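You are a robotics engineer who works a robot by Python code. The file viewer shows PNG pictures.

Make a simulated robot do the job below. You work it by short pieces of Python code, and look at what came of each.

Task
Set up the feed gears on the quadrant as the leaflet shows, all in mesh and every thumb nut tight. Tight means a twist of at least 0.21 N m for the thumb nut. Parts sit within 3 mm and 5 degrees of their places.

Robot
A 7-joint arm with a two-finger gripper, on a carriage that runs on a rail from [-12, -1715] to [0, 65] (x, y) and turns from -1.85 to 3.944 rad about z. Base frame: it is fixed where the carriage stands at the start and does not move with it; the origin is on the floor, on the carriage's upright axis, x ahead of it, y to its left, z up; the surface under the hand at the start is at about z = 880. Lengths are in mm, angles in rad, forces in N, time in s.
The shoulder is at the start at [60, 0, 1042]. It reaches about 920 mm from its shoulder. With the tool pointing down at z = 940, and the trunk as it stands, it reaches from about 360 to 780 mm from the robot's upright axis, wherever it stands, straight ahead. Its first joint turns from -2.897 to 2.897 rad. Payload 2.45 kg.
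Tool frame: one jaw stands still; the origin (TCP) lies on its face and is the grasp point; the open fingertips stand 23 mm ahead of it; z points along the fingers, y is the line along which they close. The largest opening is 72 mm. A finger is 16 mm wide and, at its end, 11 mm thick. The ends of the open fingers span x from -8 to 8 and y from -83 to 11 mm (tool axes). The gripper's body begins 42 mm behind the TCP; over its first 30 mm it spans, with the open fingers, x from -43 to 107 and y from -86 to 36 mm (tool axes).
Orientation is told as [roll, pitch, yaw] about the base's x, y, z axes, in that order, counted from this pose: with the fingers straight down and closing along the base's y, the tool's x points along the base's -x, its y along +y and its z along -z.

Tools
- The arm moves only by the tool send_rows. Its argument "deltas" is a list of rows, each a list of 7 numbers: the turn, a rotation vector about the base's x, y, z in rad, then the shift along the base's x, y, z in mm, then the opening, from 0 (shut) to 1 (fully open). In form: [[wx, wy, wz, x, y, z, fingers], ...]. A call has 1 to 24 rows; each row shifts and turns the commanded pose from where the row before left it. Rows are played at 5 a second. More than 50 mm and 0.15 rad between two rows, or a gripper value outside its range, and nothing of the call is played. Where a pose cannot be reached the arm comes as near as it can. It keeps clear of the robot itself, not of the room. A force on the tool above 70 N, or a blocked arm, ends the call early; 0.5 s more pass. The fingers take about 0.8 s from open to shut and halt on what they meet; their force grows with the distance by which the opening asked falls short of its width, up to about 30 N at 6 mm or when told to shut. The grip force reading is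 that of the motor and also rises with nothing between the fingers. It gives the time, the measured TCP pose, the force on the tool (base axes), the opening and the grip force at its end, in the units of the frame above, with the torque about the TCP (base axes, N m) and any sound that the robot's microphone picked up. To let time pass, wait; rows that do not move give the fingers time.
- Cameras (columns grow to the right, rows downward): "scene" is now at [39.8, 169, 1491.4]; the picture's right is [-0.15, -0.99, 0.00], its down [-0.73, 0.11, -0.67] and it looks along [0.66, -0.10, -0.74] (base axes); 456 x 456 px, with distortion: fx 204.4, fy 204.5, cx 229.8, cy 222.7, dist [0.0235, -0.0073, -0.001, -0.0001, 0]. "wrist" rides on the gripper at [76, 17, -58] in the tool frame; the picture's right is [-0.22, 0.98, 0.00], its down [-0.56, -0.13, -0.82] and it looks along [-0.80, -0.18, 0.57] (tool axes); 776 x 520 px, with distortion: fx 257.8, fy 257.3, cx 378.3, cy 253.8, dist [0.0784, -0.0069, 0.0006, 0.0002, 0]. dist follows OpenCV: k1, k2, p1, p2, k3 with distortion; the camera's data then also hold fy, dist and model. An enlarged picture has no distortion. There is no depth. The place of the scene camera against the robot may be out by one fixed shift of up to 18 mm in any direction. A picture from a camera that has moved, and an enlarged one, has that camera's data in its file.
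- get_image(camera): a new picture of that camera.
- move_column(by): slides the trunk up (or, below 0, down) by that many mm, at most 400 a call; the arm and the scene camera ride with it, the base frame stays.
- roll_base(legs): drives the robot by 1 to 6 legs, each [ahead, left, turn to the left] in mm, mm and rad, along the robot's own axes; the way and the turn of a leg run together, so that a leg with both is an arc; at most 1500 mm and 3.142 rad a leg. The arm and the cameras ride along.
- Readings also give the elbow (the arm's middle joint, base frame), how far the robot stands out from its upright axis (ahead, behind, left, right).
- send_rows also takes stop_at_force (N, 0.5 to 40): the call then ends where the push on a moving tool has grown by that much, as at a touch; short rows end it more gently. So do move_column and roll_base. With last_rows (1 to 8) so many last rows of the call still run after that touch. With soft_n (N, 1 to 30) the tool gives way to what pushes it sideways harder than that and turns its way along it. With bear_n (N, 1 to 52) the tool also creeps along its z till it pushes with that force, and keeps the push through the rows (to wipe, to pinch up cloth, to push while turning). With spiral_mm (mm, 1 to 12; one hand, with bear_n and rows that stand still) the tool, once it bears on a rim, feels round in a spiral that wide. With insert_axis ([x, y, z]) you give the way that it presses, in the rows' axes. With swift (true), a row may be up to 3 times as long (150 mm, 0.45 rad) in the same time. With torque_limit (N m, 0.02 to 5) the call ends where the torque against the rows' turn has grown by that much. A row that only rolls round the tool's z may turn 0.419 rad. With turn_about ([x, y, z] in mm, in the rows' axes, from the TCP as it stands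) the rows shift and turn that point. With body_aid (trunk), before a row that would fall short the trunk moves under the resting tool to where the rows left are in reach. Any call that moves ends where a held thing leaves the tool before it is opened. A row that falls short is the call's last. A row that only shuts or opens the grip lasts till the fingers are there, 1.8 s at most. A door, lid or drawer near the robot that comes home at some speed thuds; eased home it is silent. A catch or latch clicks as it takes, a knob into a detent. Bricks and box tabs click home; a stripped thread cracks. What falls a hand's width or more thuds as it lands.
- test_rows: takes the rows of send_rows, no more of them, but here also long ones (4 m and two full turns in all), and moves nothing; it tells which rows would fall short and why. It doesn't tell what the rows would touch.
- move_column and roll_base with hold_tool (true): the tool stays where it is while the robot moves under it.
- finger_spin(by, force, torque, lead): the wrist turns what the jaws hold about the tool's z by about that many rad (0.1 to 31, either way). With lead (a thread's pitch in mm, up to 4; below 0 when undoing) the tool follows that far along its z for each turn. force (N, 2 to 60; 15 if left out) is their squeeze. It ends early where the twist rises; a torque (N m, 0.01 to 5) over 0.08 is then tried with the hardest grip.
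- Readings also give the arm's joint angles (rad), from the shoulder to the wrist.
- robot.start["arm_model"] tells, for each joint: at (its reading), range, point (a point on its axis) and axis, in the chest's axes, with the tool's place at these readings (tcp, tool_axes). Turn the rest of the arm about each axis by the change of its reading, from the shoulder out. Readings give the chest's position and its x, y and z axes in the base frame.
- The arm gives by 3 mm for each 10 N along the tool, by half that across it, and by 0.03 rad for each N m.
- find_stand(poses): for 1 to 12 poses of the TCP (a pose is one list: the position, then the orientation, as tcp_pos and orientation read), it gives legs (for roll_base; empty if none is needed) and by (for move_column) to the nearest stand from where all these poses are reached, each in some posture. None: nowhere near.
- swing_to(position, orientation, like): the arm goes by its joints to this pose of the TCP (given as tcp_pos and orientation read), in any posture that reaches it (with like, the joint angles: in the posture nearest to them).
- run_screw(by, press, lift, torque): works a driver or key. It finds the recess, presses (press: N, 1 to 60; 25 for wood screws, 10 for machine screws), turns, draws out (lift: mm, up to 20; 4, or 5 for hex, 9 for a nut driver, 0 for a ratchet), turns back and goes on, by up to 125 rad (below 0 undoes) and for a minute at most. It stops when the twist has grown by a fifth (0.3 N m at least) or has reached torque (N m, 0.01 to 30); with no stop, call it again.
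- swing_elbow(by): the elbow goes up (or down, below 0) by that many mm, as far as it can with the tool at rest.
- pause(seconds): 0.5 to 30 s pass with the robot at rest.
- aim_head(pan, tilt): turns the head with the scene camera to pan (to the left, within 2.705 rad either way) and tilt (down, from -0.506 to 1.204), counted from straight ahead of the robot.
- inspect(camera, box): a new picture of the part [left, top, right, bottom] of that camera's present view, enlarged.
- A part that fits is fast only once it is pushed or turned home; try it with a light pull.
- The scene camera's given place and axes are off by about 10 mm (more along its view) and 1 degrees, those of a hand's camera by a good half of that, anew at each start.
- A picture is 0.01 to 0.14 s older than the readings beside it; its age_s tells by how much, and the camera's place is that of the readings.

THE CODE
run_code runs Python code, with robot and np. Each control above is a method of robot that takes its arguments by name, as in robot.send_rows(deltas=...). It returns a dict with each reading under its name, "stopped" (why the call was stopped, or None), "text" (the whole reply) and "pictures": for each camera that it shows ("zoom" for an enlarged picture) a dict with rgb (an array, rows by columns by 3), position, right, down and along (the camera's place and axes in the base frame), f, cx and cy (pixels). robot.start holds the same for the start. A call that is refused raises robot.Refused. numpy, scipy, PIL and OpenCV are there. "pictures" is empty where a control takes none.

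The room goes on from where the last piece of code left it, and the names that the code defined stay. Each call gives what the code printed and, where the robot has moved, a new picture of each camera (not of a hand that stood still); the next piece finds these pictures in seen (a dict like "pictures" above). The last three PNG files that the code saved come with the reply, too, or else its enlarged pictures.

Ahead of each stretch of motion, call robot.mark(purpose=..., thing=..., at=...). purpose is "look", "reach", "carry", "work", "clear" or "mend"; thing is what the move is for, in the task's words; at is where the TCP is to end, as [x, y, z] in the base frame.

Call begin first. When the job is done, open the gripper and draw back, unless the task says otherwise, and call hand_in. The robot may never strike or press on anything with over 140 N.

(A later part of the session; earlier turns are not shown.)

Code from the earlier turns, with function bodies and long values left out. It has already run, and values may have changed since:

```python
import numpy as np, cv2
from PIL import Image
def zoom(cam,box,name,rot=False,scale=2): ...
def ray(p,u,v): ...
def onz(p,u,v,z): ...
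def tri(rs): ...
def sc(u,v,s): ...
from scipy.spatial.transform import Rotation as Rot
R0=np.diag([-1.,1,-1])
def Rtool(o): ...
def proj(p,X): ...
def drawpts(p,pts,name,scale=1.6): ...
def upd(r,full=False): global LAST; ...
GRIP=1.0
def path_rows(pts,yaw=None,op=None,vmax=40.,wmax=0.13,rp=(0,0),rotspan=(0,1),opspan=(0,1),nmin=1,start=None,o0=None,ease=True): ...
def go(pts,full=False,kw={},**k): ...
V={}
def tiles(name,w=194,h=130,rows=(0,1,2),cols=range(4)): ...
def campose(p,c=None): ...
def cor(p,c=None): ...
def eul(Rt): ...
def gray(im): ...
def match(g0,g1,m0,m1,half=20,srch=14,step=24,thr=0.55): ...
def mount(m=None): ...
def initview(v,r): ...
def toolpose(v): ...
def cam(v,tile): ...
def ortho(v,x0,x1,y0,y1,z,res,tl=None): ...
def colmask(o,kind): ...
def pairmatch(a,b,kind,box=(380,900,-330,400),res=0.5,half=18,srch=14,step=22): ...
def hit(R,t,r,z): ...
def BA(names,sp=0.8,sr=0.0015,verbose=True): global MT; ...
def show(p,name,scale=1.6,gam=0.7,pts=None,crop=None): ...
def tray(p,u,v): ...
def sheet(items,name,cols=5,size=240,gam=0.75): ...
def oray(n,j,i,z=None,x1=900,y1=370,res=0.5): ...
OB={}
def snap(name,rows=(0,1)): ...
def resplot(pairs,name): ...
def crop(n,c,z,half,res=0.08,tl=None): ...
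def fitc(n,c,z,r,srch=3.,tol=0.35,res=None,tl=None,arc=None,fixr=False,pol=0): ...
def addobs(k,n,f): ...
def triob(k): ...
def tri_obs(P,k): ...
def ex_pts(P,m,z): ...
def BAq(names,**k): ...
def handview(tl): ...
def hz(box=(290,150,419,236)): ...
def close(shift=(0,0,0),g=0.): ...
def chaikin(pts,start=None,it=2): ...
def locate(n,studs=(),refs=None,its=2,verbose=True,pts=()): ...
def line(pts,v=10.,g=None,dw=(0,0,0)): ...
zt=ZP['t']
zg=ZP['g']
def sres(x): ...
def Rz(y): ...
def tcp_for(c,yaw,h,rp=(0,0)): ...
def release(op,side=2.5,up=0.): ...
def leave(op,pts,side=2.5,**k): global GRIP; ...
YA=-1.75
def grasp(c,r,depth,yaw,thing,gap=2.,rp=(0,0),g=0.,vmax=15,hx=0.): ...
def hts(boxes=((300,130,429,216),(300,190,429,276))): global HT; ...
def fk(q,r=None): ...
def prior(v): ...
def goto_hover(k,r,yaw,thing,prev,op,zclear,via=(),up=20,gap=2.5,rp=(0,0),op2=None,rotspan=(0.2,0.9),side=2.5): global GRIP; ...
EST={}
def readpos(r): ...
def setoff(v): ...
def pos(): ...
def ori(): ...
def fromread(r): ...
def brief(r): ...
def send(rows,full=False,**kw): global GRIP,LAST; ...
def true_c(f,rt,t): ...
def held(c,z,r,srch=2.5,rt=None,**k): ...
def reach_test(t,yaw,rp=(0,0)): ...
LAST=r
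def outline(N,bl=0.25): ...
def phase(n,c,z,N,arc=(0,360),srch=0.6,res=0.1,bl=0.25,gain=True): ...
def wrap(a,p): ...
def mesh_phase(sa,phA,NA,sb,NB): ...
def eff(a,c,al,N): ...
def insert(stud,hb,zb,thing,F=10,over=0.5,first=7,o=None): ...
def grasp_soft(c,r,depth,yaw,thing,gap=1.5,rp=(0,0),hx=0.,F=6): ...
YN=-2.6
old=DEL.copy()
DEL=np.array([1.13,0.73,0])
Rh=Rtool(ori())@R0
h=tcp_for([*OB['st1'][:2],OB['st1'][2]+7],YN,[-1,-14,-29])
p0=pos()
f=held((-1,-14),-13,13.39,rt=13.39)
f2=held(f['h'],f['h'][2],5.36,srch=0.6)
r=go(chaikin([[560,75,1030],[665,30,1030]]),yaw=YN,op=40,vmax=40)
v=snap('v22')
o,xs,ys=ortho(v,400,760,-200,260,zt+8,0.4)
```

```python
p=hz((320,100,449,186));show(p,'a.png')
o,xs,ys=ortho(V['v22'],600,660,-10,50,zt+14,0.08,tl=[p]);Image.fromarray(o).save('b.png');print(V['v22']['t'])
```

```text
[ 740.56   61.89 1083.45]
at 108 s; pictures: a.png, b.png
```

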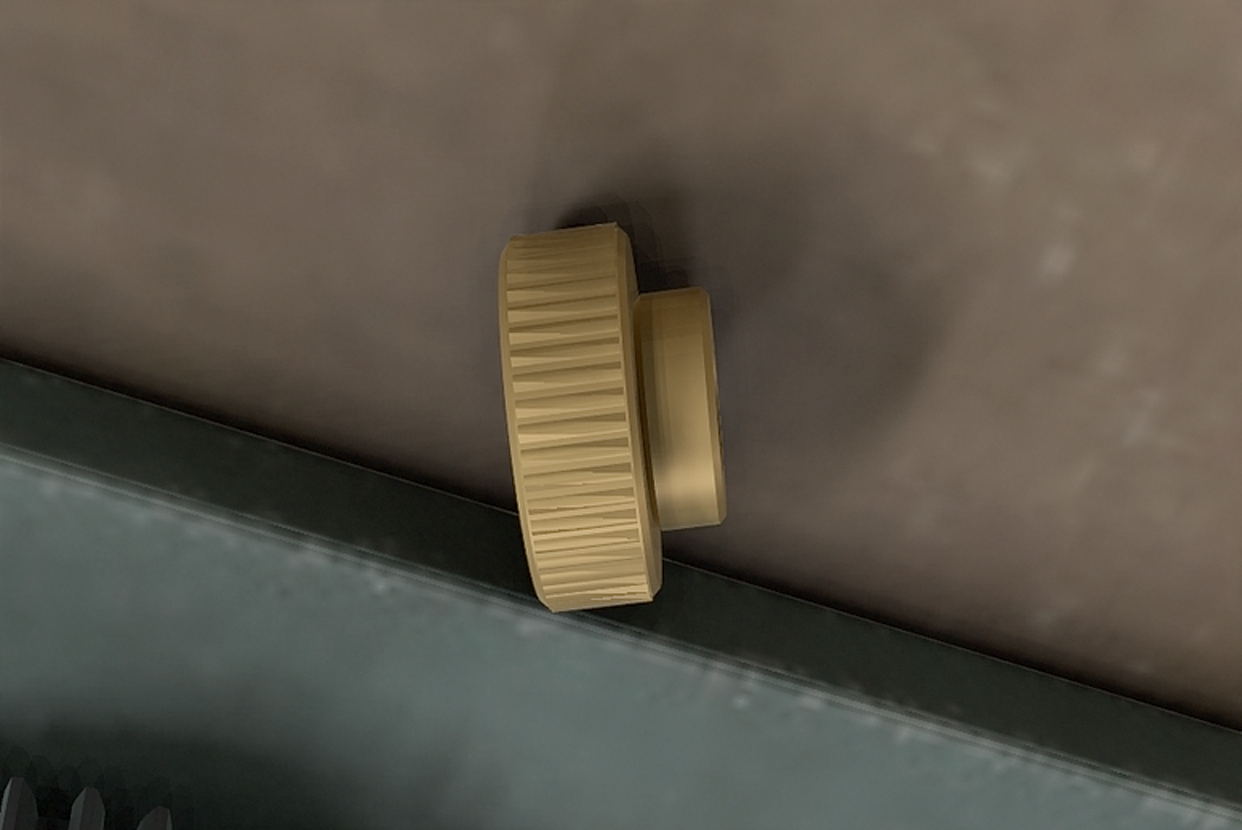

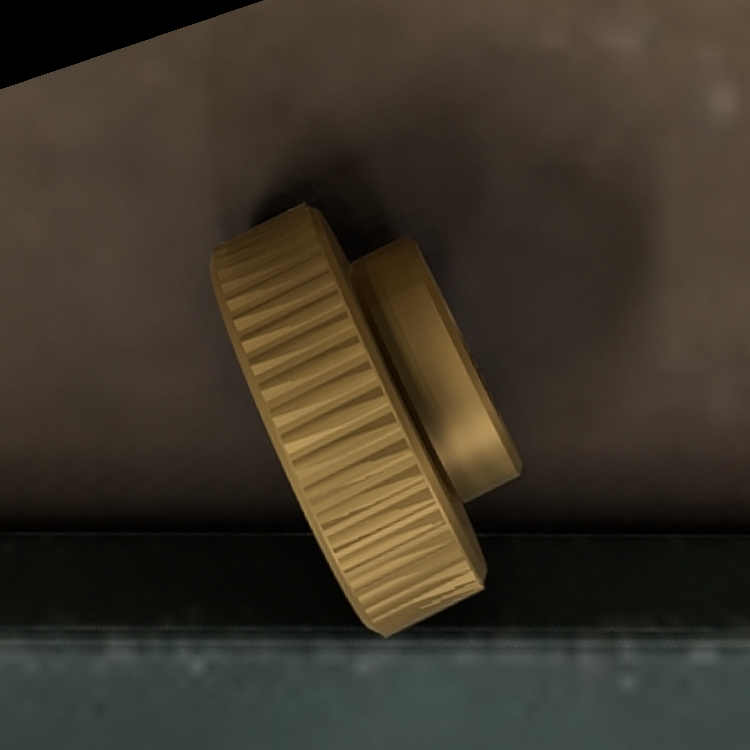

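```python
YR=-3.10
OB['nR']=np.array([624.05,-138.42,896.87])
h=tcp_for(OB['nR']+[0,0,22],YR,[-1,-16,-23])
robot.mark(purpose='reach',thing='thumb nut',at=h.tolist())
r=go(chaikin([h+[5,15,55],h]),yaw=YR,op=38,vmax=45,rotspan=(0,0.7))
v=snap('v23');ov=locate('v23')
f=fitc('v23',OB['nR'],OB['nR'][2],13.39,srch=2);print(f['c'],f['r'],f['share'],OB['nR'])
sheet([('n',f['ov']),('around',crop('v23',OB['nR'],zg,50,res=0.25)[0])],'b.png',cols=2,size=400)
```

```text
t 110.1 est [ 623.72 -154.45  941.87] [    0.     0. -3100.] read-est [-1.03  1.65  0.65] F [0.0, -0.2, 0.3] T [0.01, -0.02, 0.0] open 38.0 gf 0.1 stop None
v23 matches 311 med 0.11 pts [] sd [0.07 0.1  0.06] 
  tool [ 623.12 -153.23  942.3 ] [    4.1    -1.3 -3098.2] d [ 0.7   0.13 -0.75] fk [ 0.66  0.13 -0.05] rot [-0.61  0.87  0.53]
[ 623.94 -138.34  896.87] 13.397506085616897 0.7666666666666667 [ 624.05 -138.42  896.87]
at 110 s; pictures: scene, wrist, b.png
```

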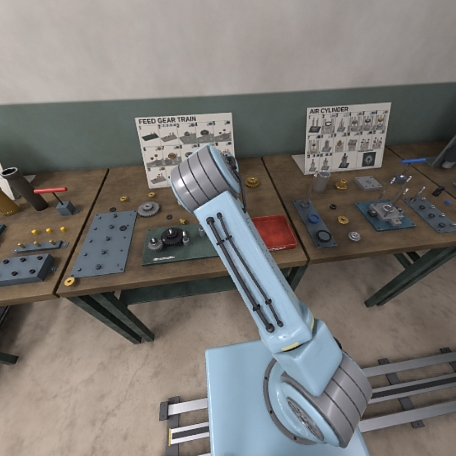

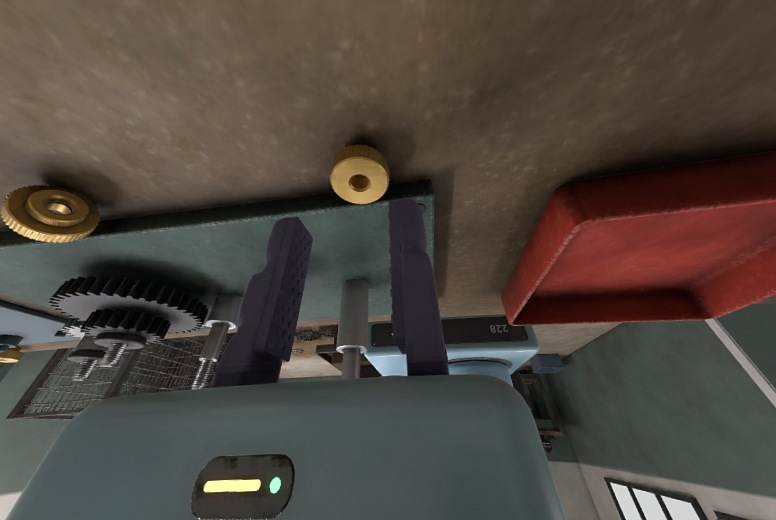

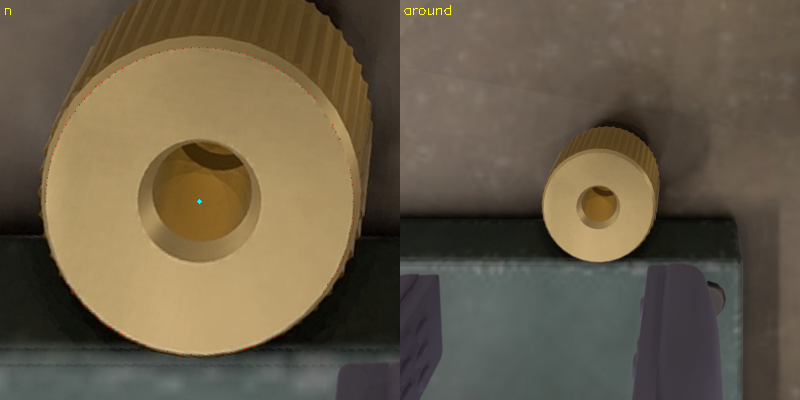

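```python
r=grasp(f['c'],14,12,YR,'thumb nut',hx=-1.0,gap=1.8)
hts();f=held((-1,-14),-11,13.39,rt=13.39);show(HT[1],'a.png')
```

```text
t 111.8 est [ 623.53 -152.57  907.87] [    0.    -0. -3100.] read-est [ 0.78  0.15 -0.43] F [-0.2, 0.1, 0.0] T [-0.01, 0.0, -0.03] open 26.6 gf 29.6 stop None
held [ -1.17 -14.01 -11.  ] 13.372 0.75 -> [ -1.06 -14.04 -11.09]
at 112 s; pictures: scene, wrist, a.png
```

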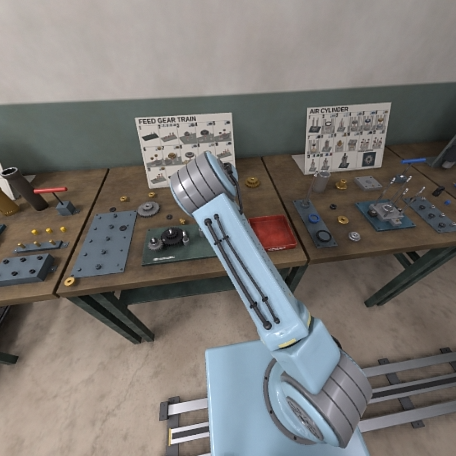

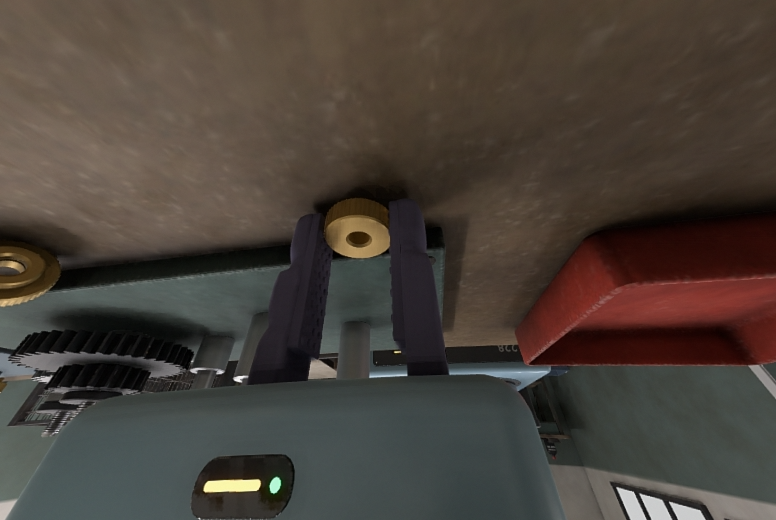

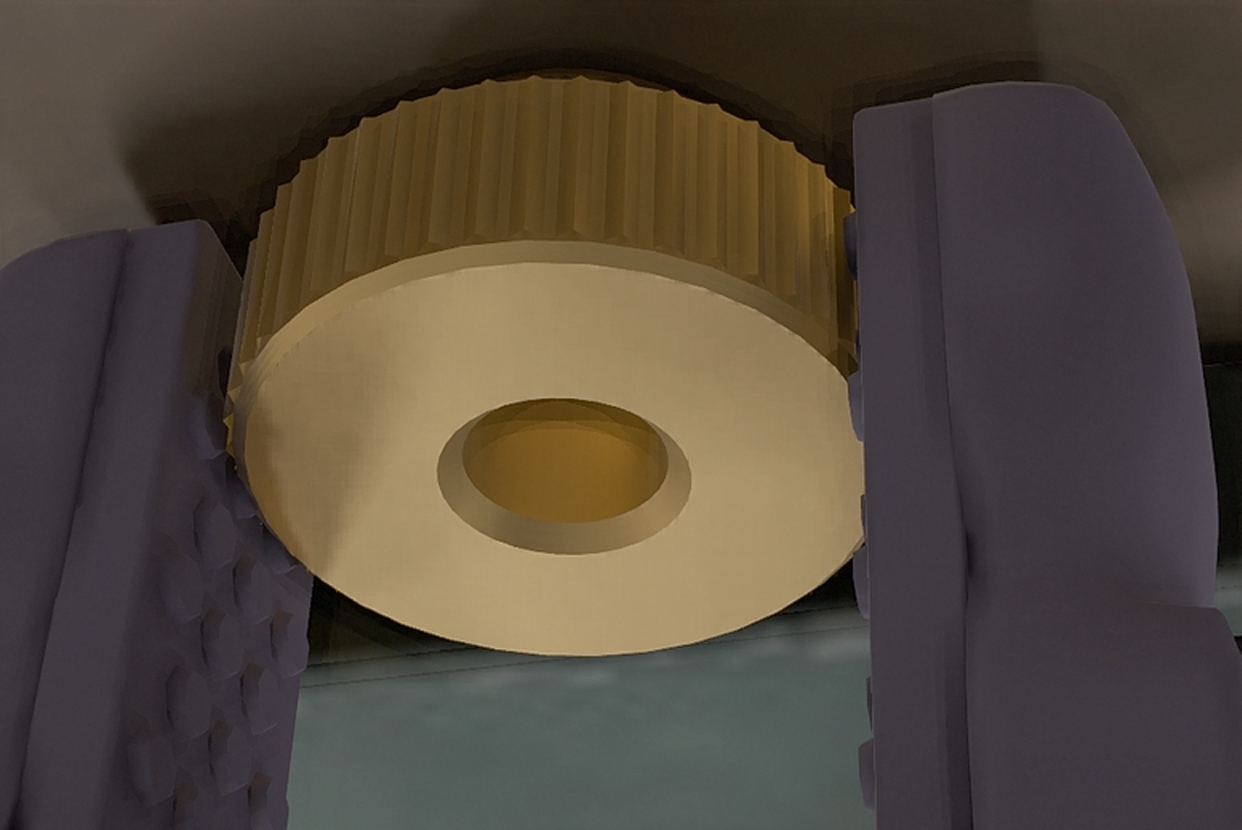

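```python
h=tcp_for([*OB['st1'][:2],OB['st1'][2]+7],YA,[-1.06,-14,-27.1]);print(h)
robot.mark(purpose='carry',thing='thumb nut',at=h.tolist())
p0=pos()
r=go(chaikin([[p0[0]+3,p0[1],958],[630,40,965],[590,105,992],h]),yaw=YA,vmax=32,rotspan=(0.2,0.9))
assert not r['stopped']
v=snap('v24');ov=locate('v24',studs=('st2',))
hts();f=held((-1,-14),-11,13.39,rt=13.39);f2=held(f['h'],f['h'][2],5.36,srch=0.6)
sheet([('top',f['ov']),('hole',f2['ov'])],'b.png',cols=2,size=400)
```

```text
[527.14 105.44 984.65]
t 116.1 est [527.14 105.44 984.65] [    0.     0. -1750.] read-est [ 2.74 -1.33 -0.11] F [-0.3, 0.3, -0.4] T [-0.01, 0.0, -0.01] open 26.6 gf 29.6 stop None
  st2 [-0.06  0.06  0.  ] 0.91
v24 matches 356 med 0.1 pts [[-0.04, 0.02]] sd [0.07 0.08 0.07] 
  tool [528.46 103.75 985.28] [   -2.      2.1 -1753.9] d [-0.29 -0.27 -0.43] fk [-0.31 -0.19  0.01] rot [-0.48  0.81  0.09]
held [ -1.17 -13.99 -11.  ] 13.346 0.81 -> [ -0.9  -14.08 -11.21]
held [ -0.9  -14.06 -11.21] 5.384 0.92 -> [ -0.9  -14.06 -11.21]
at 116 s; pictures: scene, wrist, b.png
```

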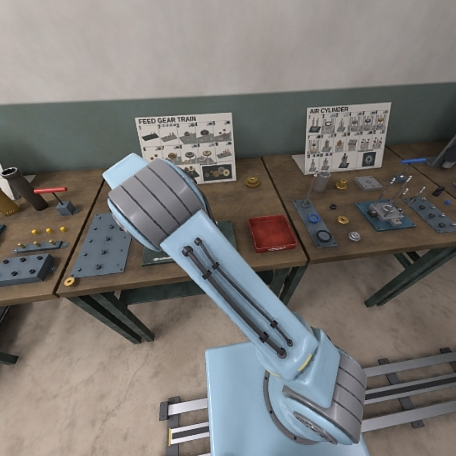

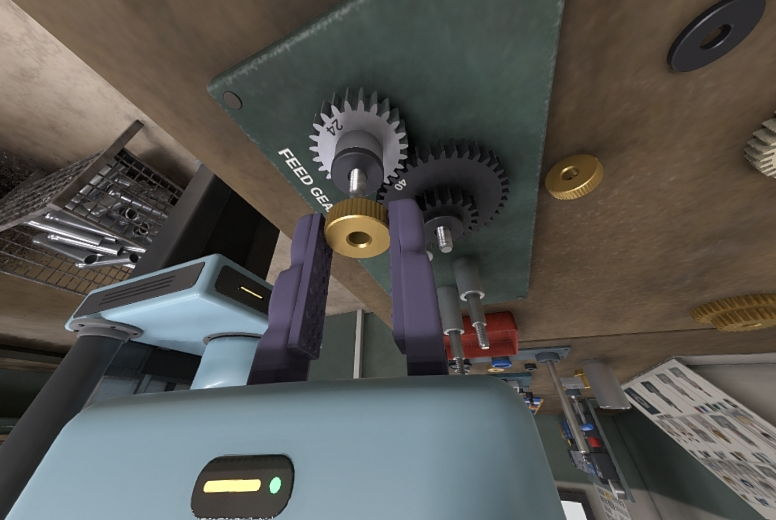

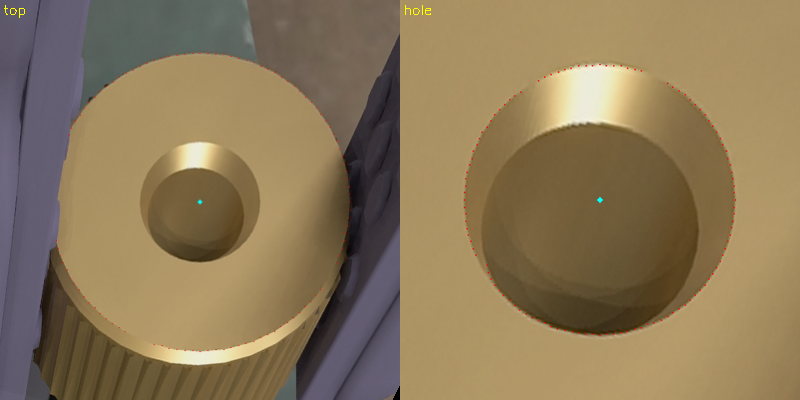

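```python
def seat_nut(stud,hb,o,F=4,depth=12):
    Rh=Rot.from_euler('xyz',o);dw=(Rh*Rot.from_euler('xyz',ori()).inv()).as_rotvec()
    e=OB[stud]-Rh.as_matrix()@np.array(hb,float)
    robot.mark(purpose='carry',thing='thumb nut',at=(e-[0,0,3]).tolist())
    print('corr',(e-pos())[:2],'tip touch at',e)
    rows=line([e+[0,0,2]],v=4,dw=dw)
    rows=np.vstack([rows]+[[0,0,0,0,0,-1.5,GRIP]]*int((depth+2)/1.5))
    r=send(rows,stop_at_force=F);print('sunk',e[2]-pos()[2]);return r
r=seat_nut('st1',f['h']-[0,0,16],[0,0,YA])
v=snap('v25');ov=locate('v25',studs=('st2',))
hts();f=held((-1,-14),-11,13.39,rt=13.39);print('nut top',pos()+Rtool(ori())@R0@f['h'],OB['st1']);show(HT[1],'a.png')
```

```text
corr [-1.22  1.82] tip touch at [527.24 105.58 977.76]
t 118.9 est [527.33 106.01 968.39] [    4.1     3.  -1748.2] read-est [0. 0. 0.] F [0.0, -0.4, 0.9] T [-0.01, -0.02, 0.06] open 26.6 gf 29.9 stop stopped in row 11: the force on the tool changed by as much as was asked; the commanded pose now lies on the row's line, as far along as the tool got
   ! stopped in row 11: the force on the tool changed by as much as was asked; the commanded pose now lies on the row's line, as far along as the tool got
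sunk 9.37229516966238
numpy/_core/fromnumeric.py:3860: RuntimeWarning: Mean of empty slice.
  return _methods._mean(a, axis=axis, dtype=dtype,
numpy/_core/_methods.py:144: RuntimeWarning: invalid value encountered in scalar divide
  ret = ret.dtype.type(ret / rcount)
  st2 [0.8 0.8 0. ] 0.0
v25 matches 254 med 0.11 pts [] sd [0.11 0.09 0.15] 
  tool [527.01 105.72 968.85] [    4.4     2.4 -1747.4] d [-0.31 -0.34 -0.08] fk [-0.13 -0.51  0.01] rot [-1.17  0.48  0.51]
held [ -1.29 -13.9  -11.  ] 13.35 0.78 -> [ -1.05 -13.98 -11.19]
nut top [513.48 109.23 957.6 ] [513.55 108.98 950.55]
at 119 s; pictures: scene, wrist, a.png
```

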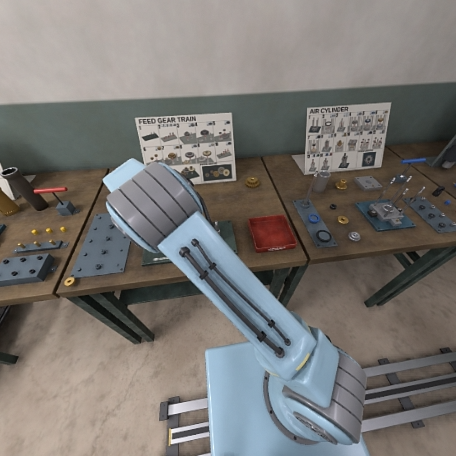

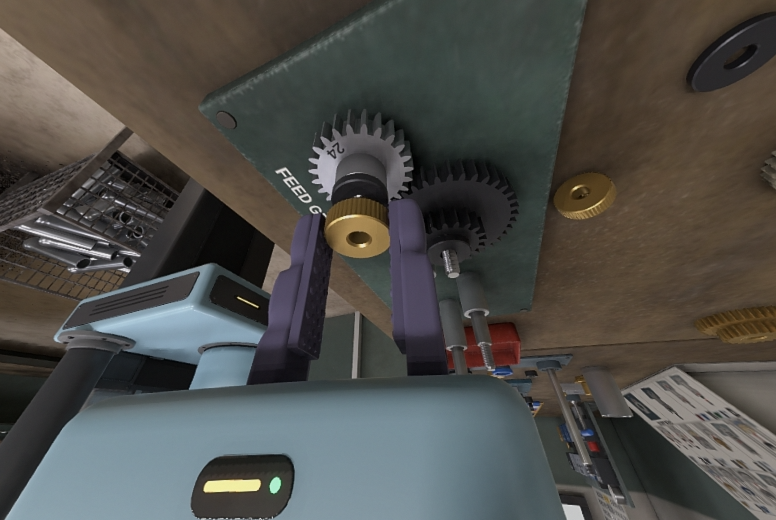

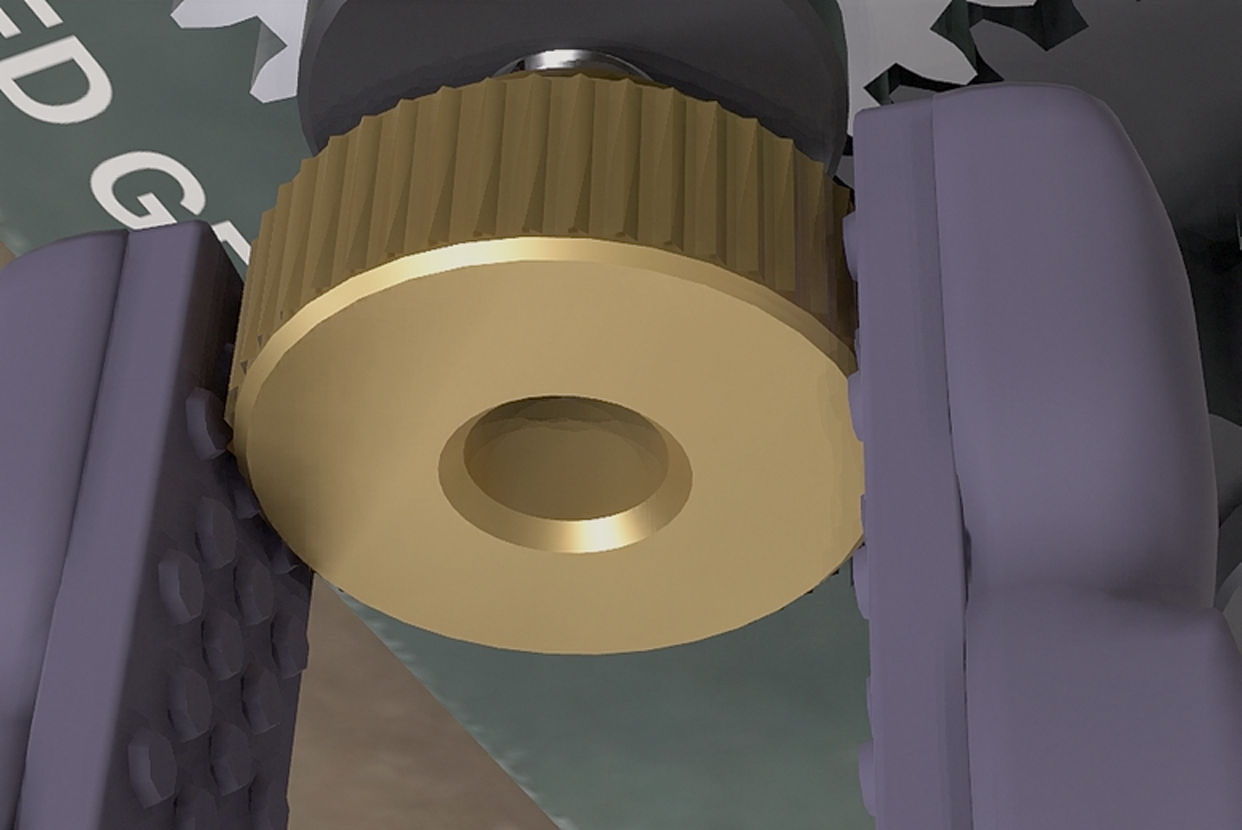

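```python
def spin(by=31,torque=0.3,force=15):
    global LAST,GRIP
    robot.mark(purpose='work',thing='thumb nut',at=(pos()-[0,0,5]).tolist())
    r=robot.finger_spin(by=by,force=force,torque=torque,lead=1.25);LAST=r;fromread(r);GRIP=r['opening']/72;brief(r);print(r['joint angles']);return r
r=spin()
```

```text
t 143.7 est [506.03  90.47 979.44] [   4.    -1.  -866.5] read-est [0. 0. 0.] F [0.6, 0.6, 1.2] T [0.01, 0.03, 0.0] open 71.9 gf 0.0 stop the force on the tool changed by as much as was asked; the commanded pose is now the measured one
   ! stopped: the force on the tool changed by as much as was asked; the commanded pose is now the measured one
   ! fingers rolled: 2.269
   ! strokes: 2
[-1.143, 0.827, -0.822, 1.56, 0.33, 1.234, 0.667]
at 144 s; pictures: scene, wrist
```

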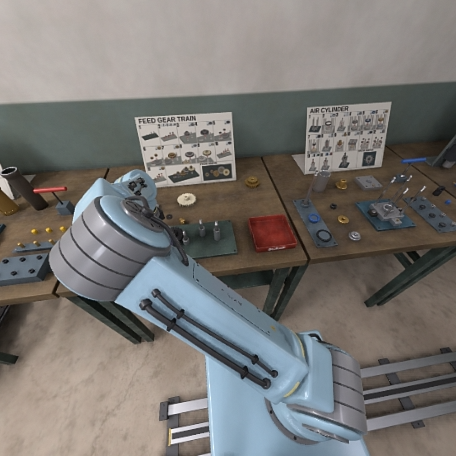

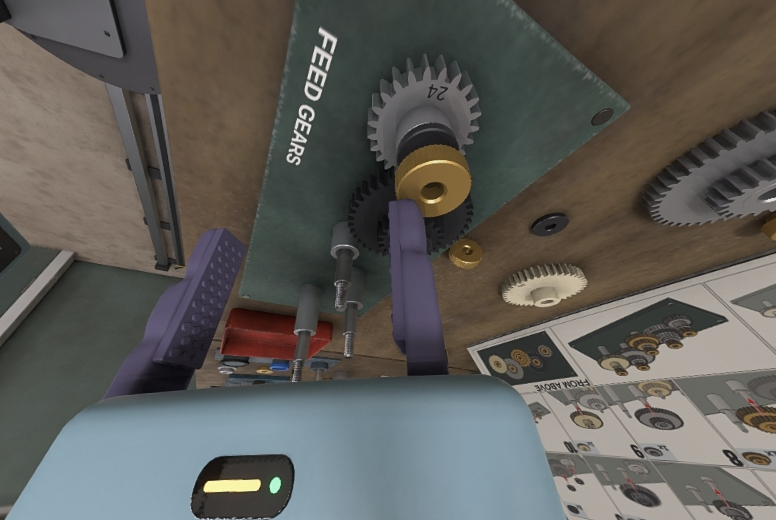

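```python
print(LAST['text'])
v=snap('v26');ov=locate('v26',studs=())
f=fitc('v26',OB['st1'],957,13.39,srch=3,tol=0.6);c=true_c(f,13.39,v['t']);print(f['c'],f['r'],f['share'],c)
f=fitc('v26',c,c[2],13.39,srch=1);c=true_c(f,13.39,v['t']);print(f['c'],f['r'],f['share'],c)
print('in hand',(Rtool(ori())@R0).T@(c-pos()))
p=hz((365,120,510,236));show(p,'a.png');Image.fromarray(f['ov']).save('b.png')
p=hz((420,205,549,291));show(p,'c.png')
```

```text
clock: 143.7
tcp_pos: [505.7, 92.0, 979.5]
orientation: [0.005, 0.0, -0.868]
contact_force: [0.6, 0.6, 1.2]
ft_torque: [0.01, 0.03, 0.0]
opening: 71.9
grasp_force: 0.0
joint angles: [-1.143, 0.827, -0.822, 1.56, 0.33, 1.234, 0.667]
elbow: [215.8, 26.0, 1297.0]
trunk travel left (down, up): [-523.0, 67.0]
robot x, y, heading: [-4.4, -249.9, 0.0]
stands out: [559.0, 228.0, 527.0, 1675.0]
chest position: [-0.7, -251.0, 1039.4]
chest axes: [[1.0, 0.0015, 0.0], [-0.0015, 1.0, 0.0], [0.0, 0.0, 1.0]]
head pan, tilt: [-0.155, 0.836]
stopped: the force on the tool changed by as much as was asked; the commanded pose is now the measured one
fingers rolled: 2.269
strokes: 2
v26 matches 297 med 0.14 pts [] sd [0.05 0.1  0.08] 
  tool [506.13  90.61 979.06] [   5.    -1.4 -866.8] d [-0.24 -0.35 -0.34] fk [-0.69 -0.12 -0.48] rot [-0.92 -0.88  0.04]
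[513.04 109.51 957.  ] 13.858915833070157 0.7583333333333333 [511.33 111.21 959.57]
[511.33 111.21 959.57] 13.379648992909551 0.7666666666666667 [511.36 111.18 959.51]
in hand [-12.32  17.21 -19.61]
at 144 s; pictures: a.png, b.png, c.png
```

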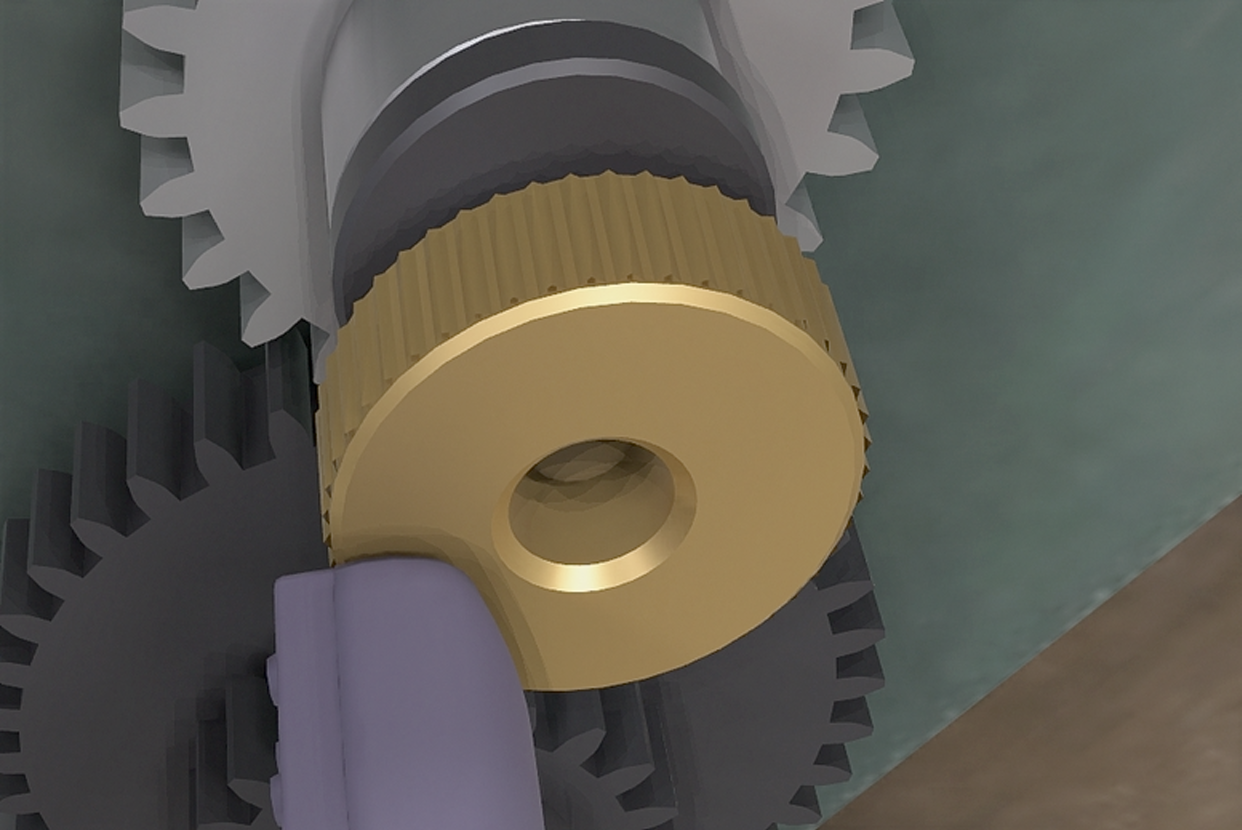

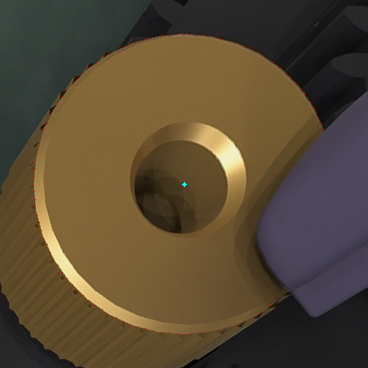

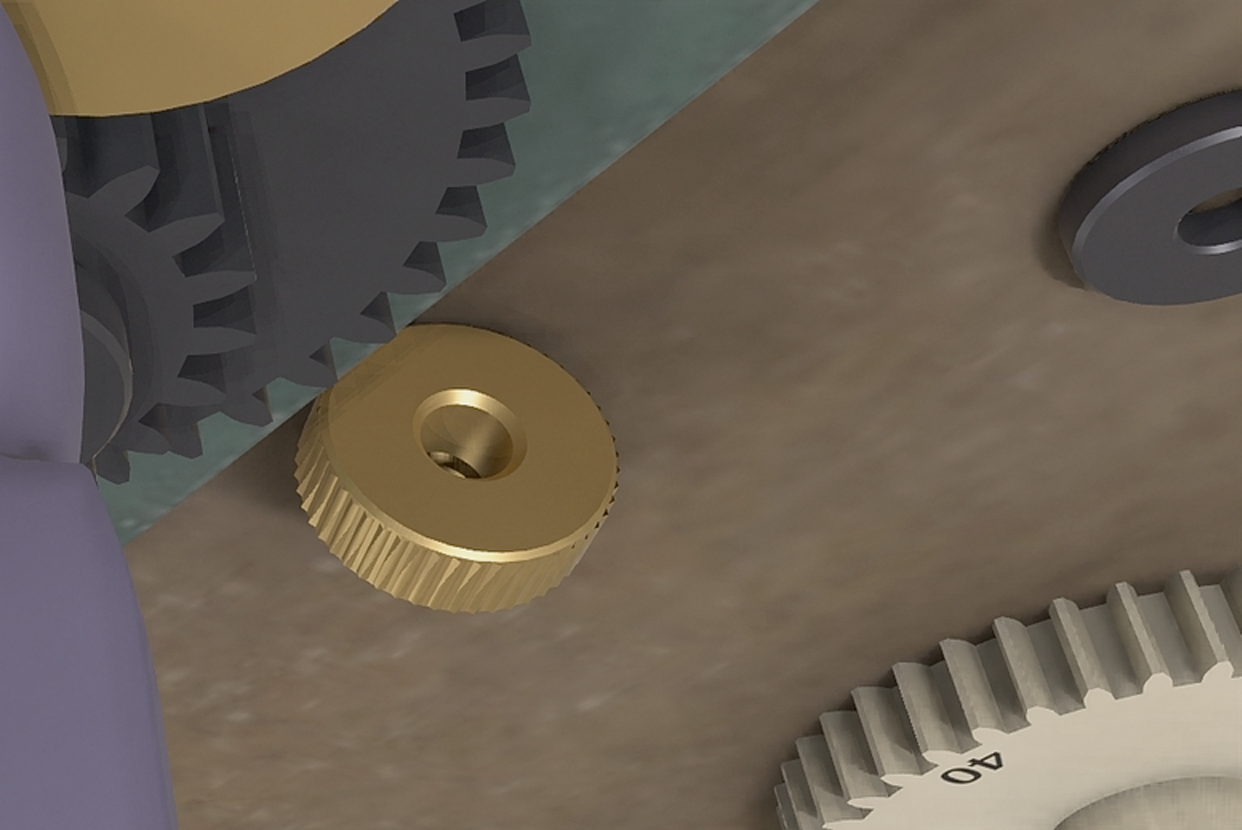

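```python
def send(rows,full=False,**kw):
    """rows are steps of my camera-measured tool origin; the arm's own TCP lies DEL from it"""
    global GRIP,LAST
    rows=np.array(rows,float)
    for i in range(0,len(rows),24):
        q=rows[i:i+24].copy();R=EST['R'];t=EST['t'].copy()
        for w in q:
            R2=Rot.from_rotvec(w[:3]).as_matrix()@R;t=t+w[3:6];w[3:6]-=(R2-R)@R0@DEL;R=R2
        r=robot.send_rows(deltas=q.tolist(),**kw);LAST=r
        GRIP=float(q[-1,6])
        if r['stopped'] or any(k in kw for k in('soft_n','bear_n','turn_about')): fromread(r)
        else:
            EST['t']=t;EST['R']=R
            if np.linalg.norm(readpos(r)[0]+EST['off']-EST['t'])>4: print('   ! fell short?',EST['t']);fromread(r)
        brief(r)
        if r['stopped']: break
    return r
def nut_top(n,stud,z):
    """height of a nut's top from the ray to its hole's centre and the stud's axis"""
    v=V[n];f=fitc(n,OB[stud],z,5.37,srch=2.5,tol=0.25)
    d=f['c']-v['t'];s=(OB[stud][:2]-v['t'][:2])@d[:2]/(d[:2]@d[:2]);c=v['t']+s*d
    print('nut top',c,'side error',np.linalg.norm((c-OB[stud])[:2]).round(2),'r',round(f['r']*s,2),'share',round(f['share'],2),'over tip',round(c[2]-OB[stud][2],2));return c[2],f
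zn,f=nut_top('v26','st1',957)
yw=ori()[2];HN=np.array([-1.0,-14.05,0])
e=tcp_for([*OB['st1'][:2],zn+11.5],yw,HN);m=tcp_for([*OB['st1'][:2],zn+11.5],yw,HN-[0,3,0]);p0=pos()
robot.mark(purpose='mend',thing='thumb nut',at=e.tolist())
r=go(chaikin([p0+[0,0,14],np.r_[m[:2],p0[2]+14],m+[0,0,1]]),yaw=yw,op=38,vmax=12,opspan=(0,0.5))
v=snap('v27');ov=locate('v27');zn,f=nut_top('v27','st1',zn);print((Rtool(ori())@R0).T@(np.r_[OB['st1'][:2],zn]-pos()))
Image.fromarray(f['ov']).save('a.png')
```

```text
nut top [513.57 108.99 956.8 ] side error 0.02 r 5.39 share 0.68 over tip 6.26
t 145.5 est [527.2  119.25 969.3 ] [   0.     0.  -866.8] read-est [-0.35 -0.87 -0.72] F [0.4, 0.3, 0.9] T [0.02, 0.0, 0.01] open 38.1 gf 0.0 stop None
v27 matches 181 med 0.18 pts [] sd [0.09 0.11 0.1 ] 
  tool [526.85 118.21 968.69] [   2.5   -1.6 -866.5] d [-0.32 -0.32 -0.01] fk [-0.86 -0.16  0.54] rot [ 0.16 -0.04  0.25]
nut top [513.47 108.94 956.9 ] side error 0.09 r 5.38 share 0.78 over tip 6.35
[ -1.6  -16.14 -11.75]
at 146 s; pictures: scene, wrist, a.png
```

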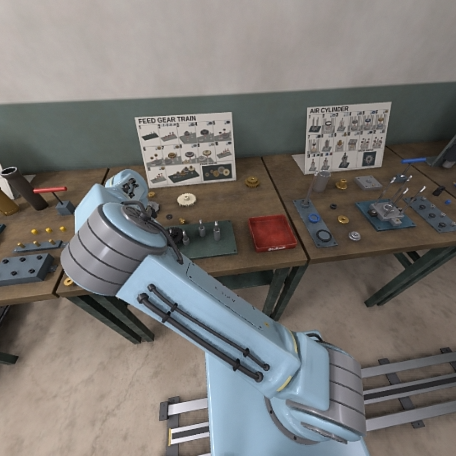

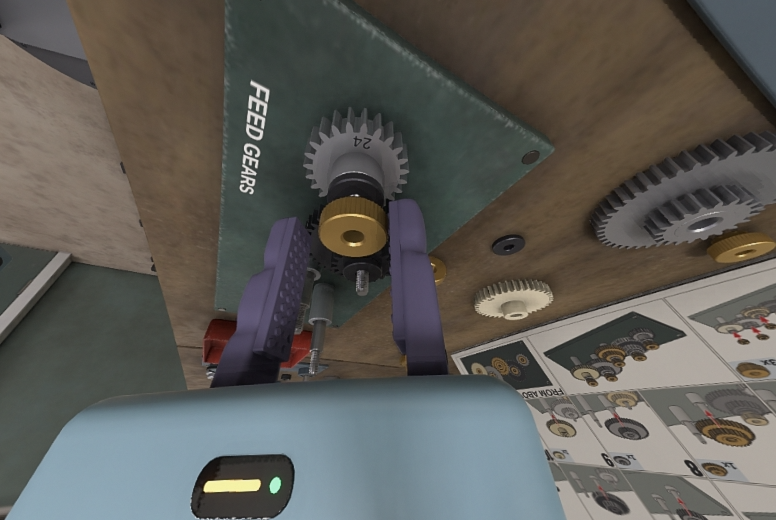

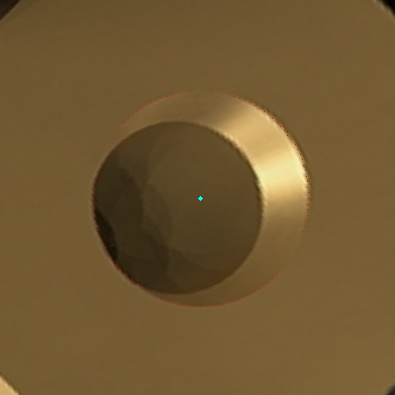

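```python
def send_about(rows,hpt,**kw):
    """rows turn and shift the hand-frame point hpt"""
    global GRIP,LAST
    rows=np.array(rows,float);hpt=np.array(hpt,float)
    for i in range(0,len(rows),24):
        q=rows[i:i+24];R=EST['R'];c=EST['t']+R@R0@hpt
        r=robot.send_rows(deltas=q.tolist(),turn_about=(R@R0@(hpt+DEL)).tolist(),**kw);LAST=r;GRIP=float(q[-1,6])
        if r['stopped']: fromread(r)
        else:
            for w in q: R=Rot.from_rotvec(w[:3]).as_matrix()@R;c=c+w[3:6]
            EST['R']=R;EST['t']=c-R@R0@hpt
        brief(r)
        print('   nut torque',round(nut_tq(r),3),'q7',r['joint angles'][6])
        if r['stopped']: break
    return r
def nut_tq(r):
    a=-(Rtool(ori())@R0@(HN+DEL))*1e-3;F=r['contact_force'];return r['ft_torque'][2]+a[0]*F[1]-a[1]*F[0]
def stroke_rows(ang,step,g,lead=1.25,ramp=True):
    n=int(np.ceil(abs(ang)/step))+(1 if ramp else 0);w=np.ones(n)
    if ramp and n>2: w[0]=w[-1]=0.5
    w=w/w.sum()*ang
    return np.array([[0,0,-a,0,0,-a*lead/2/np.pi,g] for a in w])
GM=24/72
yw=ori()[2];e=tcp_for([*OB['st1'][:2],zn+11.3],yw,HN)
robot.mark(purpose='work',thing='thumb nut',at=e.tolist())
r=send([[0,0,0,*(e-pos()),GRIP],[0,0,0,0,0,0,GM]])
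r=send_about(stroke_rows(2.1,0.25,GM),HN+[0,0,-16],swift=True,torque_limit=0.15)
v=snap('v28');ov=locate('v28');zn,f=nut_top('v28','st1',zn-0.4);print((Rtool(ori())@R0).T@(np.r_[OB['st1'][:2],zn]-pos()))
Image.fromarray(f['ov']).save('a.png')
```

```text
t 146.6 est [524.91 117.31 968.2 ] [   2.5   -1.6 -866.5] read-est [-0.52  0.45  0.21] F [-0.3, -0.4, 0.1] T [-0.01, -0.02, -0.02] open 27.1 gf 17.6 stop None
t 149.1 est [515.08  95.02 967.78] [    2.5    -1.6 -2966.5] read-est [ 1.23 -0.04  0.95] F [2.7, -4.3, 0.0] T [-0.04, -0.02, -0.01] open 27.1 gf 16.7 stop None
   nut torque 0.015 q7 2.346
v28 matches 59 med 0.16 pts [] sd [0.16 0.2  0.16] 
  tool [515.5   94.83 967.98] [    1.5    -0.3 -2976.7] d [-0.79 -0.38 -0.77] fk [-1.69  0.8  -0.41] rot [ 0.16  0.27 -1.02]
nut top [513.53 108.81 956.46] side error 0.17 r 5.38 share 0.76 over tip 5.91
[ -0.41 -14.29 -11.5 ]
at 149 s; pictures: scene, wrist, a.png
```

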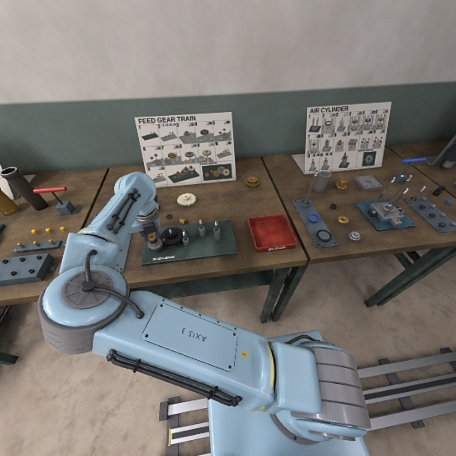

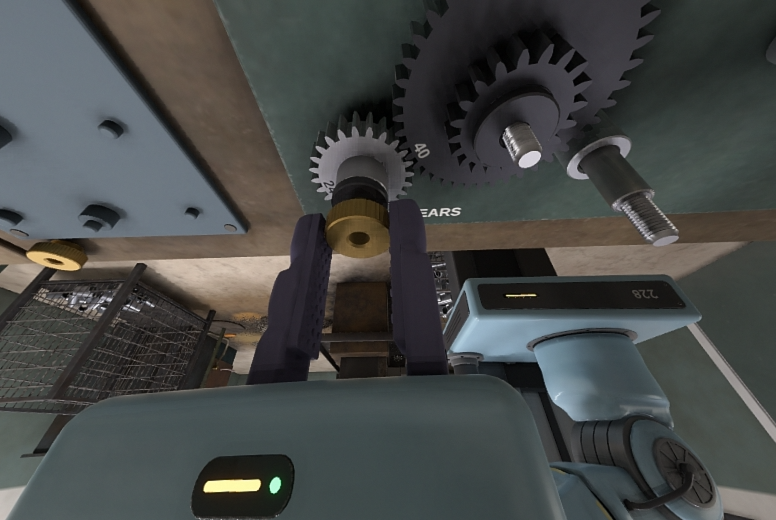

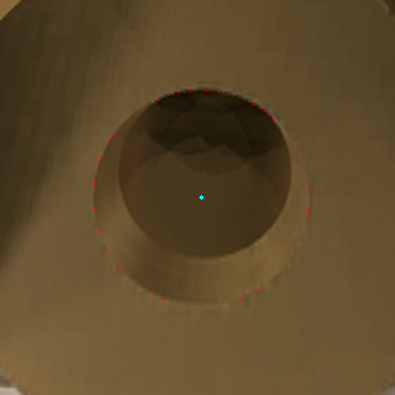

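```python
print(LAST['text'])
f=fitc('v24',OB['st1'],936,12.35,srch=2);print(f['c'],f['r'],f['share'],true_c(f,12.38,V['v24']['t']))
f=fitc('v28',OB['st2'],936,12.35,srch=2);print(f['c'],f['r'],f['share'],true_c(f,12.38,V['v28']['t']),OB['st2'])
for n in V: print(n,V[n]['q'])
```

```text
clock: 149.1
tcp_pos: [518.2, 98.2, 969.1]
orientation: [0.0, 0.0, -2.974]
contact_force: [2.7, -4.3, 0.0]
ft_torque: [-0.04, -0.02, -0.01]
opening: 27.1
grasp_force: 16.7
joint angles: [-1.302, 1.169, -1.356, 1.511, 0.642, 1.672, 2.346]
elbow: [194.6, 102.8, 1190.9]
joints allow a turn about the tool's z of: [1.396, -6.283]
trunk travel left (down, up): [-523.0, 67.0]
robot x, y, heading: [-4.4, -250.0, 0.0]
stands out: [628.0, 228.0, 527.0, 1675.0]
chest position: [-0.4, -251.4, 1039.4]
chest axes: [[1.0, 0.0013, -0.0003], [-0.0013, 1.0, 0.0003], [0.0003, -0.0003, 1.0]]
head pan, tilt: [-0.155, 0.836]
[512.99 109.09 936.  ] 12.462619537087798 0.775 [513.27 109.57 936.69]
[542.57  52.28 936.  ] 12.446224481956676 0.8 [542.86  52.52 936.46] [543.37  52.38 950.65]
v0 [-0.086, 0.192, 0.009, 1.468, -0.559, 1.787, -0.463]
v1 [-0.25, 0.298, 0.082, 1.826, -0.356, 1.201, 0.012]
v2 [-0.342, 0.543, 0.08, 1.85, -0.295, 0.871, 0.227]
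v3 [0.194, 0.379, -0.023, 1.815, -0.293, 1.114, -0.522]
v4 [-0.822, 0.67, -0.286, 1.658, -0.033, 0.991, 1.918]
v5 [-0.159, 0.506, -0.379, 1.733, -0.072, 1.107, 1.138]
v6 [-0.326, 0.792, -0.318, 1.485, 0.0, 1.058, 1.389]
v7 [-0.288, 0.471, -0.375, 1.89, -0.024, 0.962, 1.279]
v8 [-0.401, 0.883, -0.311, 1.339, -0.014, 1.124, 1.478]
v9 [-0.358, 0.567, -0.351, 1.81, 0.009, 0.949, 1.375]
v10 [-0.738, 0.654, -0.312, 1.808, 0.059, 0.843, 1.805]
v11 [-0.464, 0.524, -0.321, 1.894, 0.007, 0.881, 1.527]
v12 [0.066, 1.08, -0.312, 0.841, -0.147, 1.492, 1.009]
v13 [-0.475, 0.506, -0.333, 1.878, -0.017, 0.922, 1.527]
v14 [-0.098, 1.063, -0.311, 0.881, -0.133, 1.457, 1.175]
v15 [-0.761, 0.744, -0.389, 1.433, -0.017, 1.203, 1.817]
v16 [-0.77, 0.668, -0.461, 1.813, 0.18, 0.885, 1.99]
v17 [-0.833, 0.761, -0.487, 1.484, 0.073, 1.162, 2.059]
v18 [-1.049, 0.808, -0.349, 1.524, 0.058, 1.019, 2.063]
v19 [-0.874, 0.77, -0.375, 1.435, -0.014, 1.166, 1.864]
v20 [-0.661, 0.976, -0.567, 1.216, 0.171, 1.285, 2.297]
v21 [-0.965, 0.794, -0.609, 1.433, 0.14, 1.251, 2.512]
v22 [-0.653, 0.979, -0.581, 0.897, -0.007, 1.644, 2.304]
v23 [-0.586, 0.869, -0.696, 1.536, 0.319, 1.14, 2.491]
v24 [-0.876, 0.766, -0.391, 1.431, -0.002, 1.182, 1.843]
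v25 [-0.88, 0.785, -0.386, 1.449, 0.021, 1.133, 1.852]
v26 [-1.143, 0.827, -0.822, 1.56, 0.33, 1.234, 0.667]
v27 [-1.103, 0.906, -0.794, 1.415, 0.316, 1.299, 0.7]
v28 [-1.302, 1.169, -1.356, 1.511, 0.642, 1.672, 2.346]
at 149 s; pictures: none, as the robot has not moved
```

```python
def unload():
    F=np.array(LAST['contact_force']);EST['t']=EST['t']-np.r_[F[:2]*0.15,0]
YAWC=[ori()[2]]
def back_rows(stud,ang,ztcp,op=35.,gap=3.5,step=0.4,g=None,opened=False):
    """open, orbit back by ang about the stud with both pads clear, come in and close"""
    y0=ori()[2];R=EST['R']@R0;t=pos();rows=[] if opened else [[0,0,0,0,0,0,op/72]]
    n=int(np.ceil(abs(ang)/step))+1;w=np.ones(n);w[0]=w[-1]=0.5;ys=y0+np.cumsum(w/w.sum()*ang)
    seq=[(y0,gap,t[2])]+[(y,gap,t[2]+(ztcp-t[2])*(i+1)/n) for i,y in enumerate(ys)]+[(ys[-1],0.1,ztcp)]
    for y,gp,z in seq:
        R2=Rz(y);t2=tcp_for([*OB[stud][:2],z],y,HN-[0,gp,0])
        rows.append([*Rot.from_matrix(R2@R.T).as_rotvec(),*(t2-t),op/72]);R,t=R2,t2
    if g is not None: rows.append([0,0,0,0,0,0,g])
    return np.array(rows)
unload()
robot.mark(purpose='work',thing='thumb nut',at=(pos()-[0,0,1]).tolist())
r=send(back_rows('st1',4.6,zn+11.3,g=GM),swift=True);print(r['joint angles'],r['elbow'])
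```

```text
t 153.8 est [499.37 109.23 967.76] [   0.     0.  1623.3] read-est [-1.78  0.05 -0.16] F [0.6, -0.3, 0.4] T [-0.07, 0.0, -0.04] open 27.1 gf 17.4 stop None
[-0.749, 0.71, -0.105, 1.541, -0.197, 1.042, -1.295] [278.9, -52.9, 1323.7]
at 154 s; pictures: scene, wrist
```

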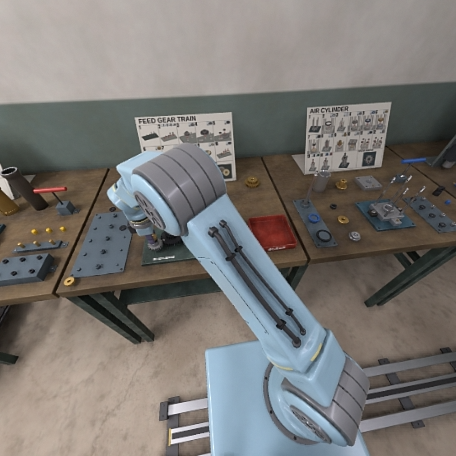

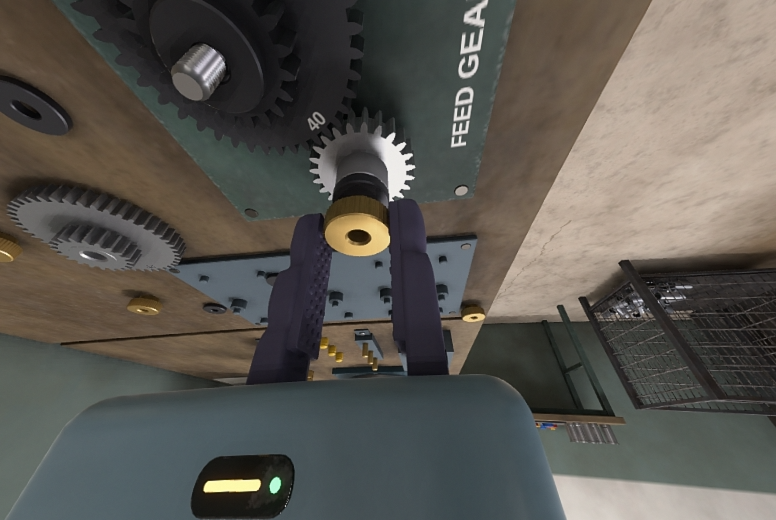

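```python
r=send_about(stroke_rows(4.3,0.3,GM),HN+[0,0,-16],swift=True,torque_limit=0.15);assert not r['stopped'];print(r['elbow'])
r=send(back_rows('st1',5.4,pos()[2],g=GM),swift=True);assert not r['stopped'];print(r['joint angles'],r['elbow'])
r=send_about(stroke_rows(5.4,0.3,GM),HN+[0,0,-16],swift=True,torque_limit=0.15);print(r['elbow'])
v=snap('v29');ov=locate('v29');zn,f=nut_top('v29','st1',954.5);print((Rtool(ori())@R0).T@(np.r_[OB['st1'][:2],zn]-pos()))
Image.fromarray(f['ov']).save('a.png')
```

```text
t 158.3 est [518.86  95.96 966.9 ] [    0.      0.  -2676.7] read-est [-0.98 -0.99 -0.81] F [0.9, -5.5, 1.8] T [-0.05, -0.02, 0.03] open 26.8 gf 16.4 stop None
   nut torque 0.007 q7 2.114
[201.9, 93.6, 1208.7]
t 163.0 est [506.89  96.45 966.9 ] [   0.     0.  2723.3] read-est [-0.45 -1.42 -2.12] F [-2.7, -0.6, 0.2] T [-0.08, 0.03, 0.02] open 26.8 gf 16.1 stop None
[-0.532, 0.717, 0.192, 1.545, -0.435, 1.045, -2.239] [308.4, -92.3, 1320.6]
t 167.5 est [518.92  95.88 965.83] [    0.      0.  -2676.7] read-est [-0.82 -0.73 -1.24] F [0.8, -4.5, -0.3] T [0.0, 0.1, 0.06] open 26.8 gf 15.9 stop None
   nut torque 0.042 q7 2.108
[199.2, 93.0, 1207.3]
v29 matches 58 med 0.18 pts [] sd [0.24 0.19 0.16] 
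  tool [518.25  95.54 965.59] [   -2.7    -4.  -2666.5] d [-0.45  0.36  0.31] fk [-0.52  0.49  1.67] rot [ 0.12  0.2  -0.34]
nut top [513.56 108.93 954.57] side error 0.05 r 5.38 share 0.7 over tip 4.02
[ -2.01 -14.07 -11.04]
at 167 s; pictures: scene, wrist, a.png
```

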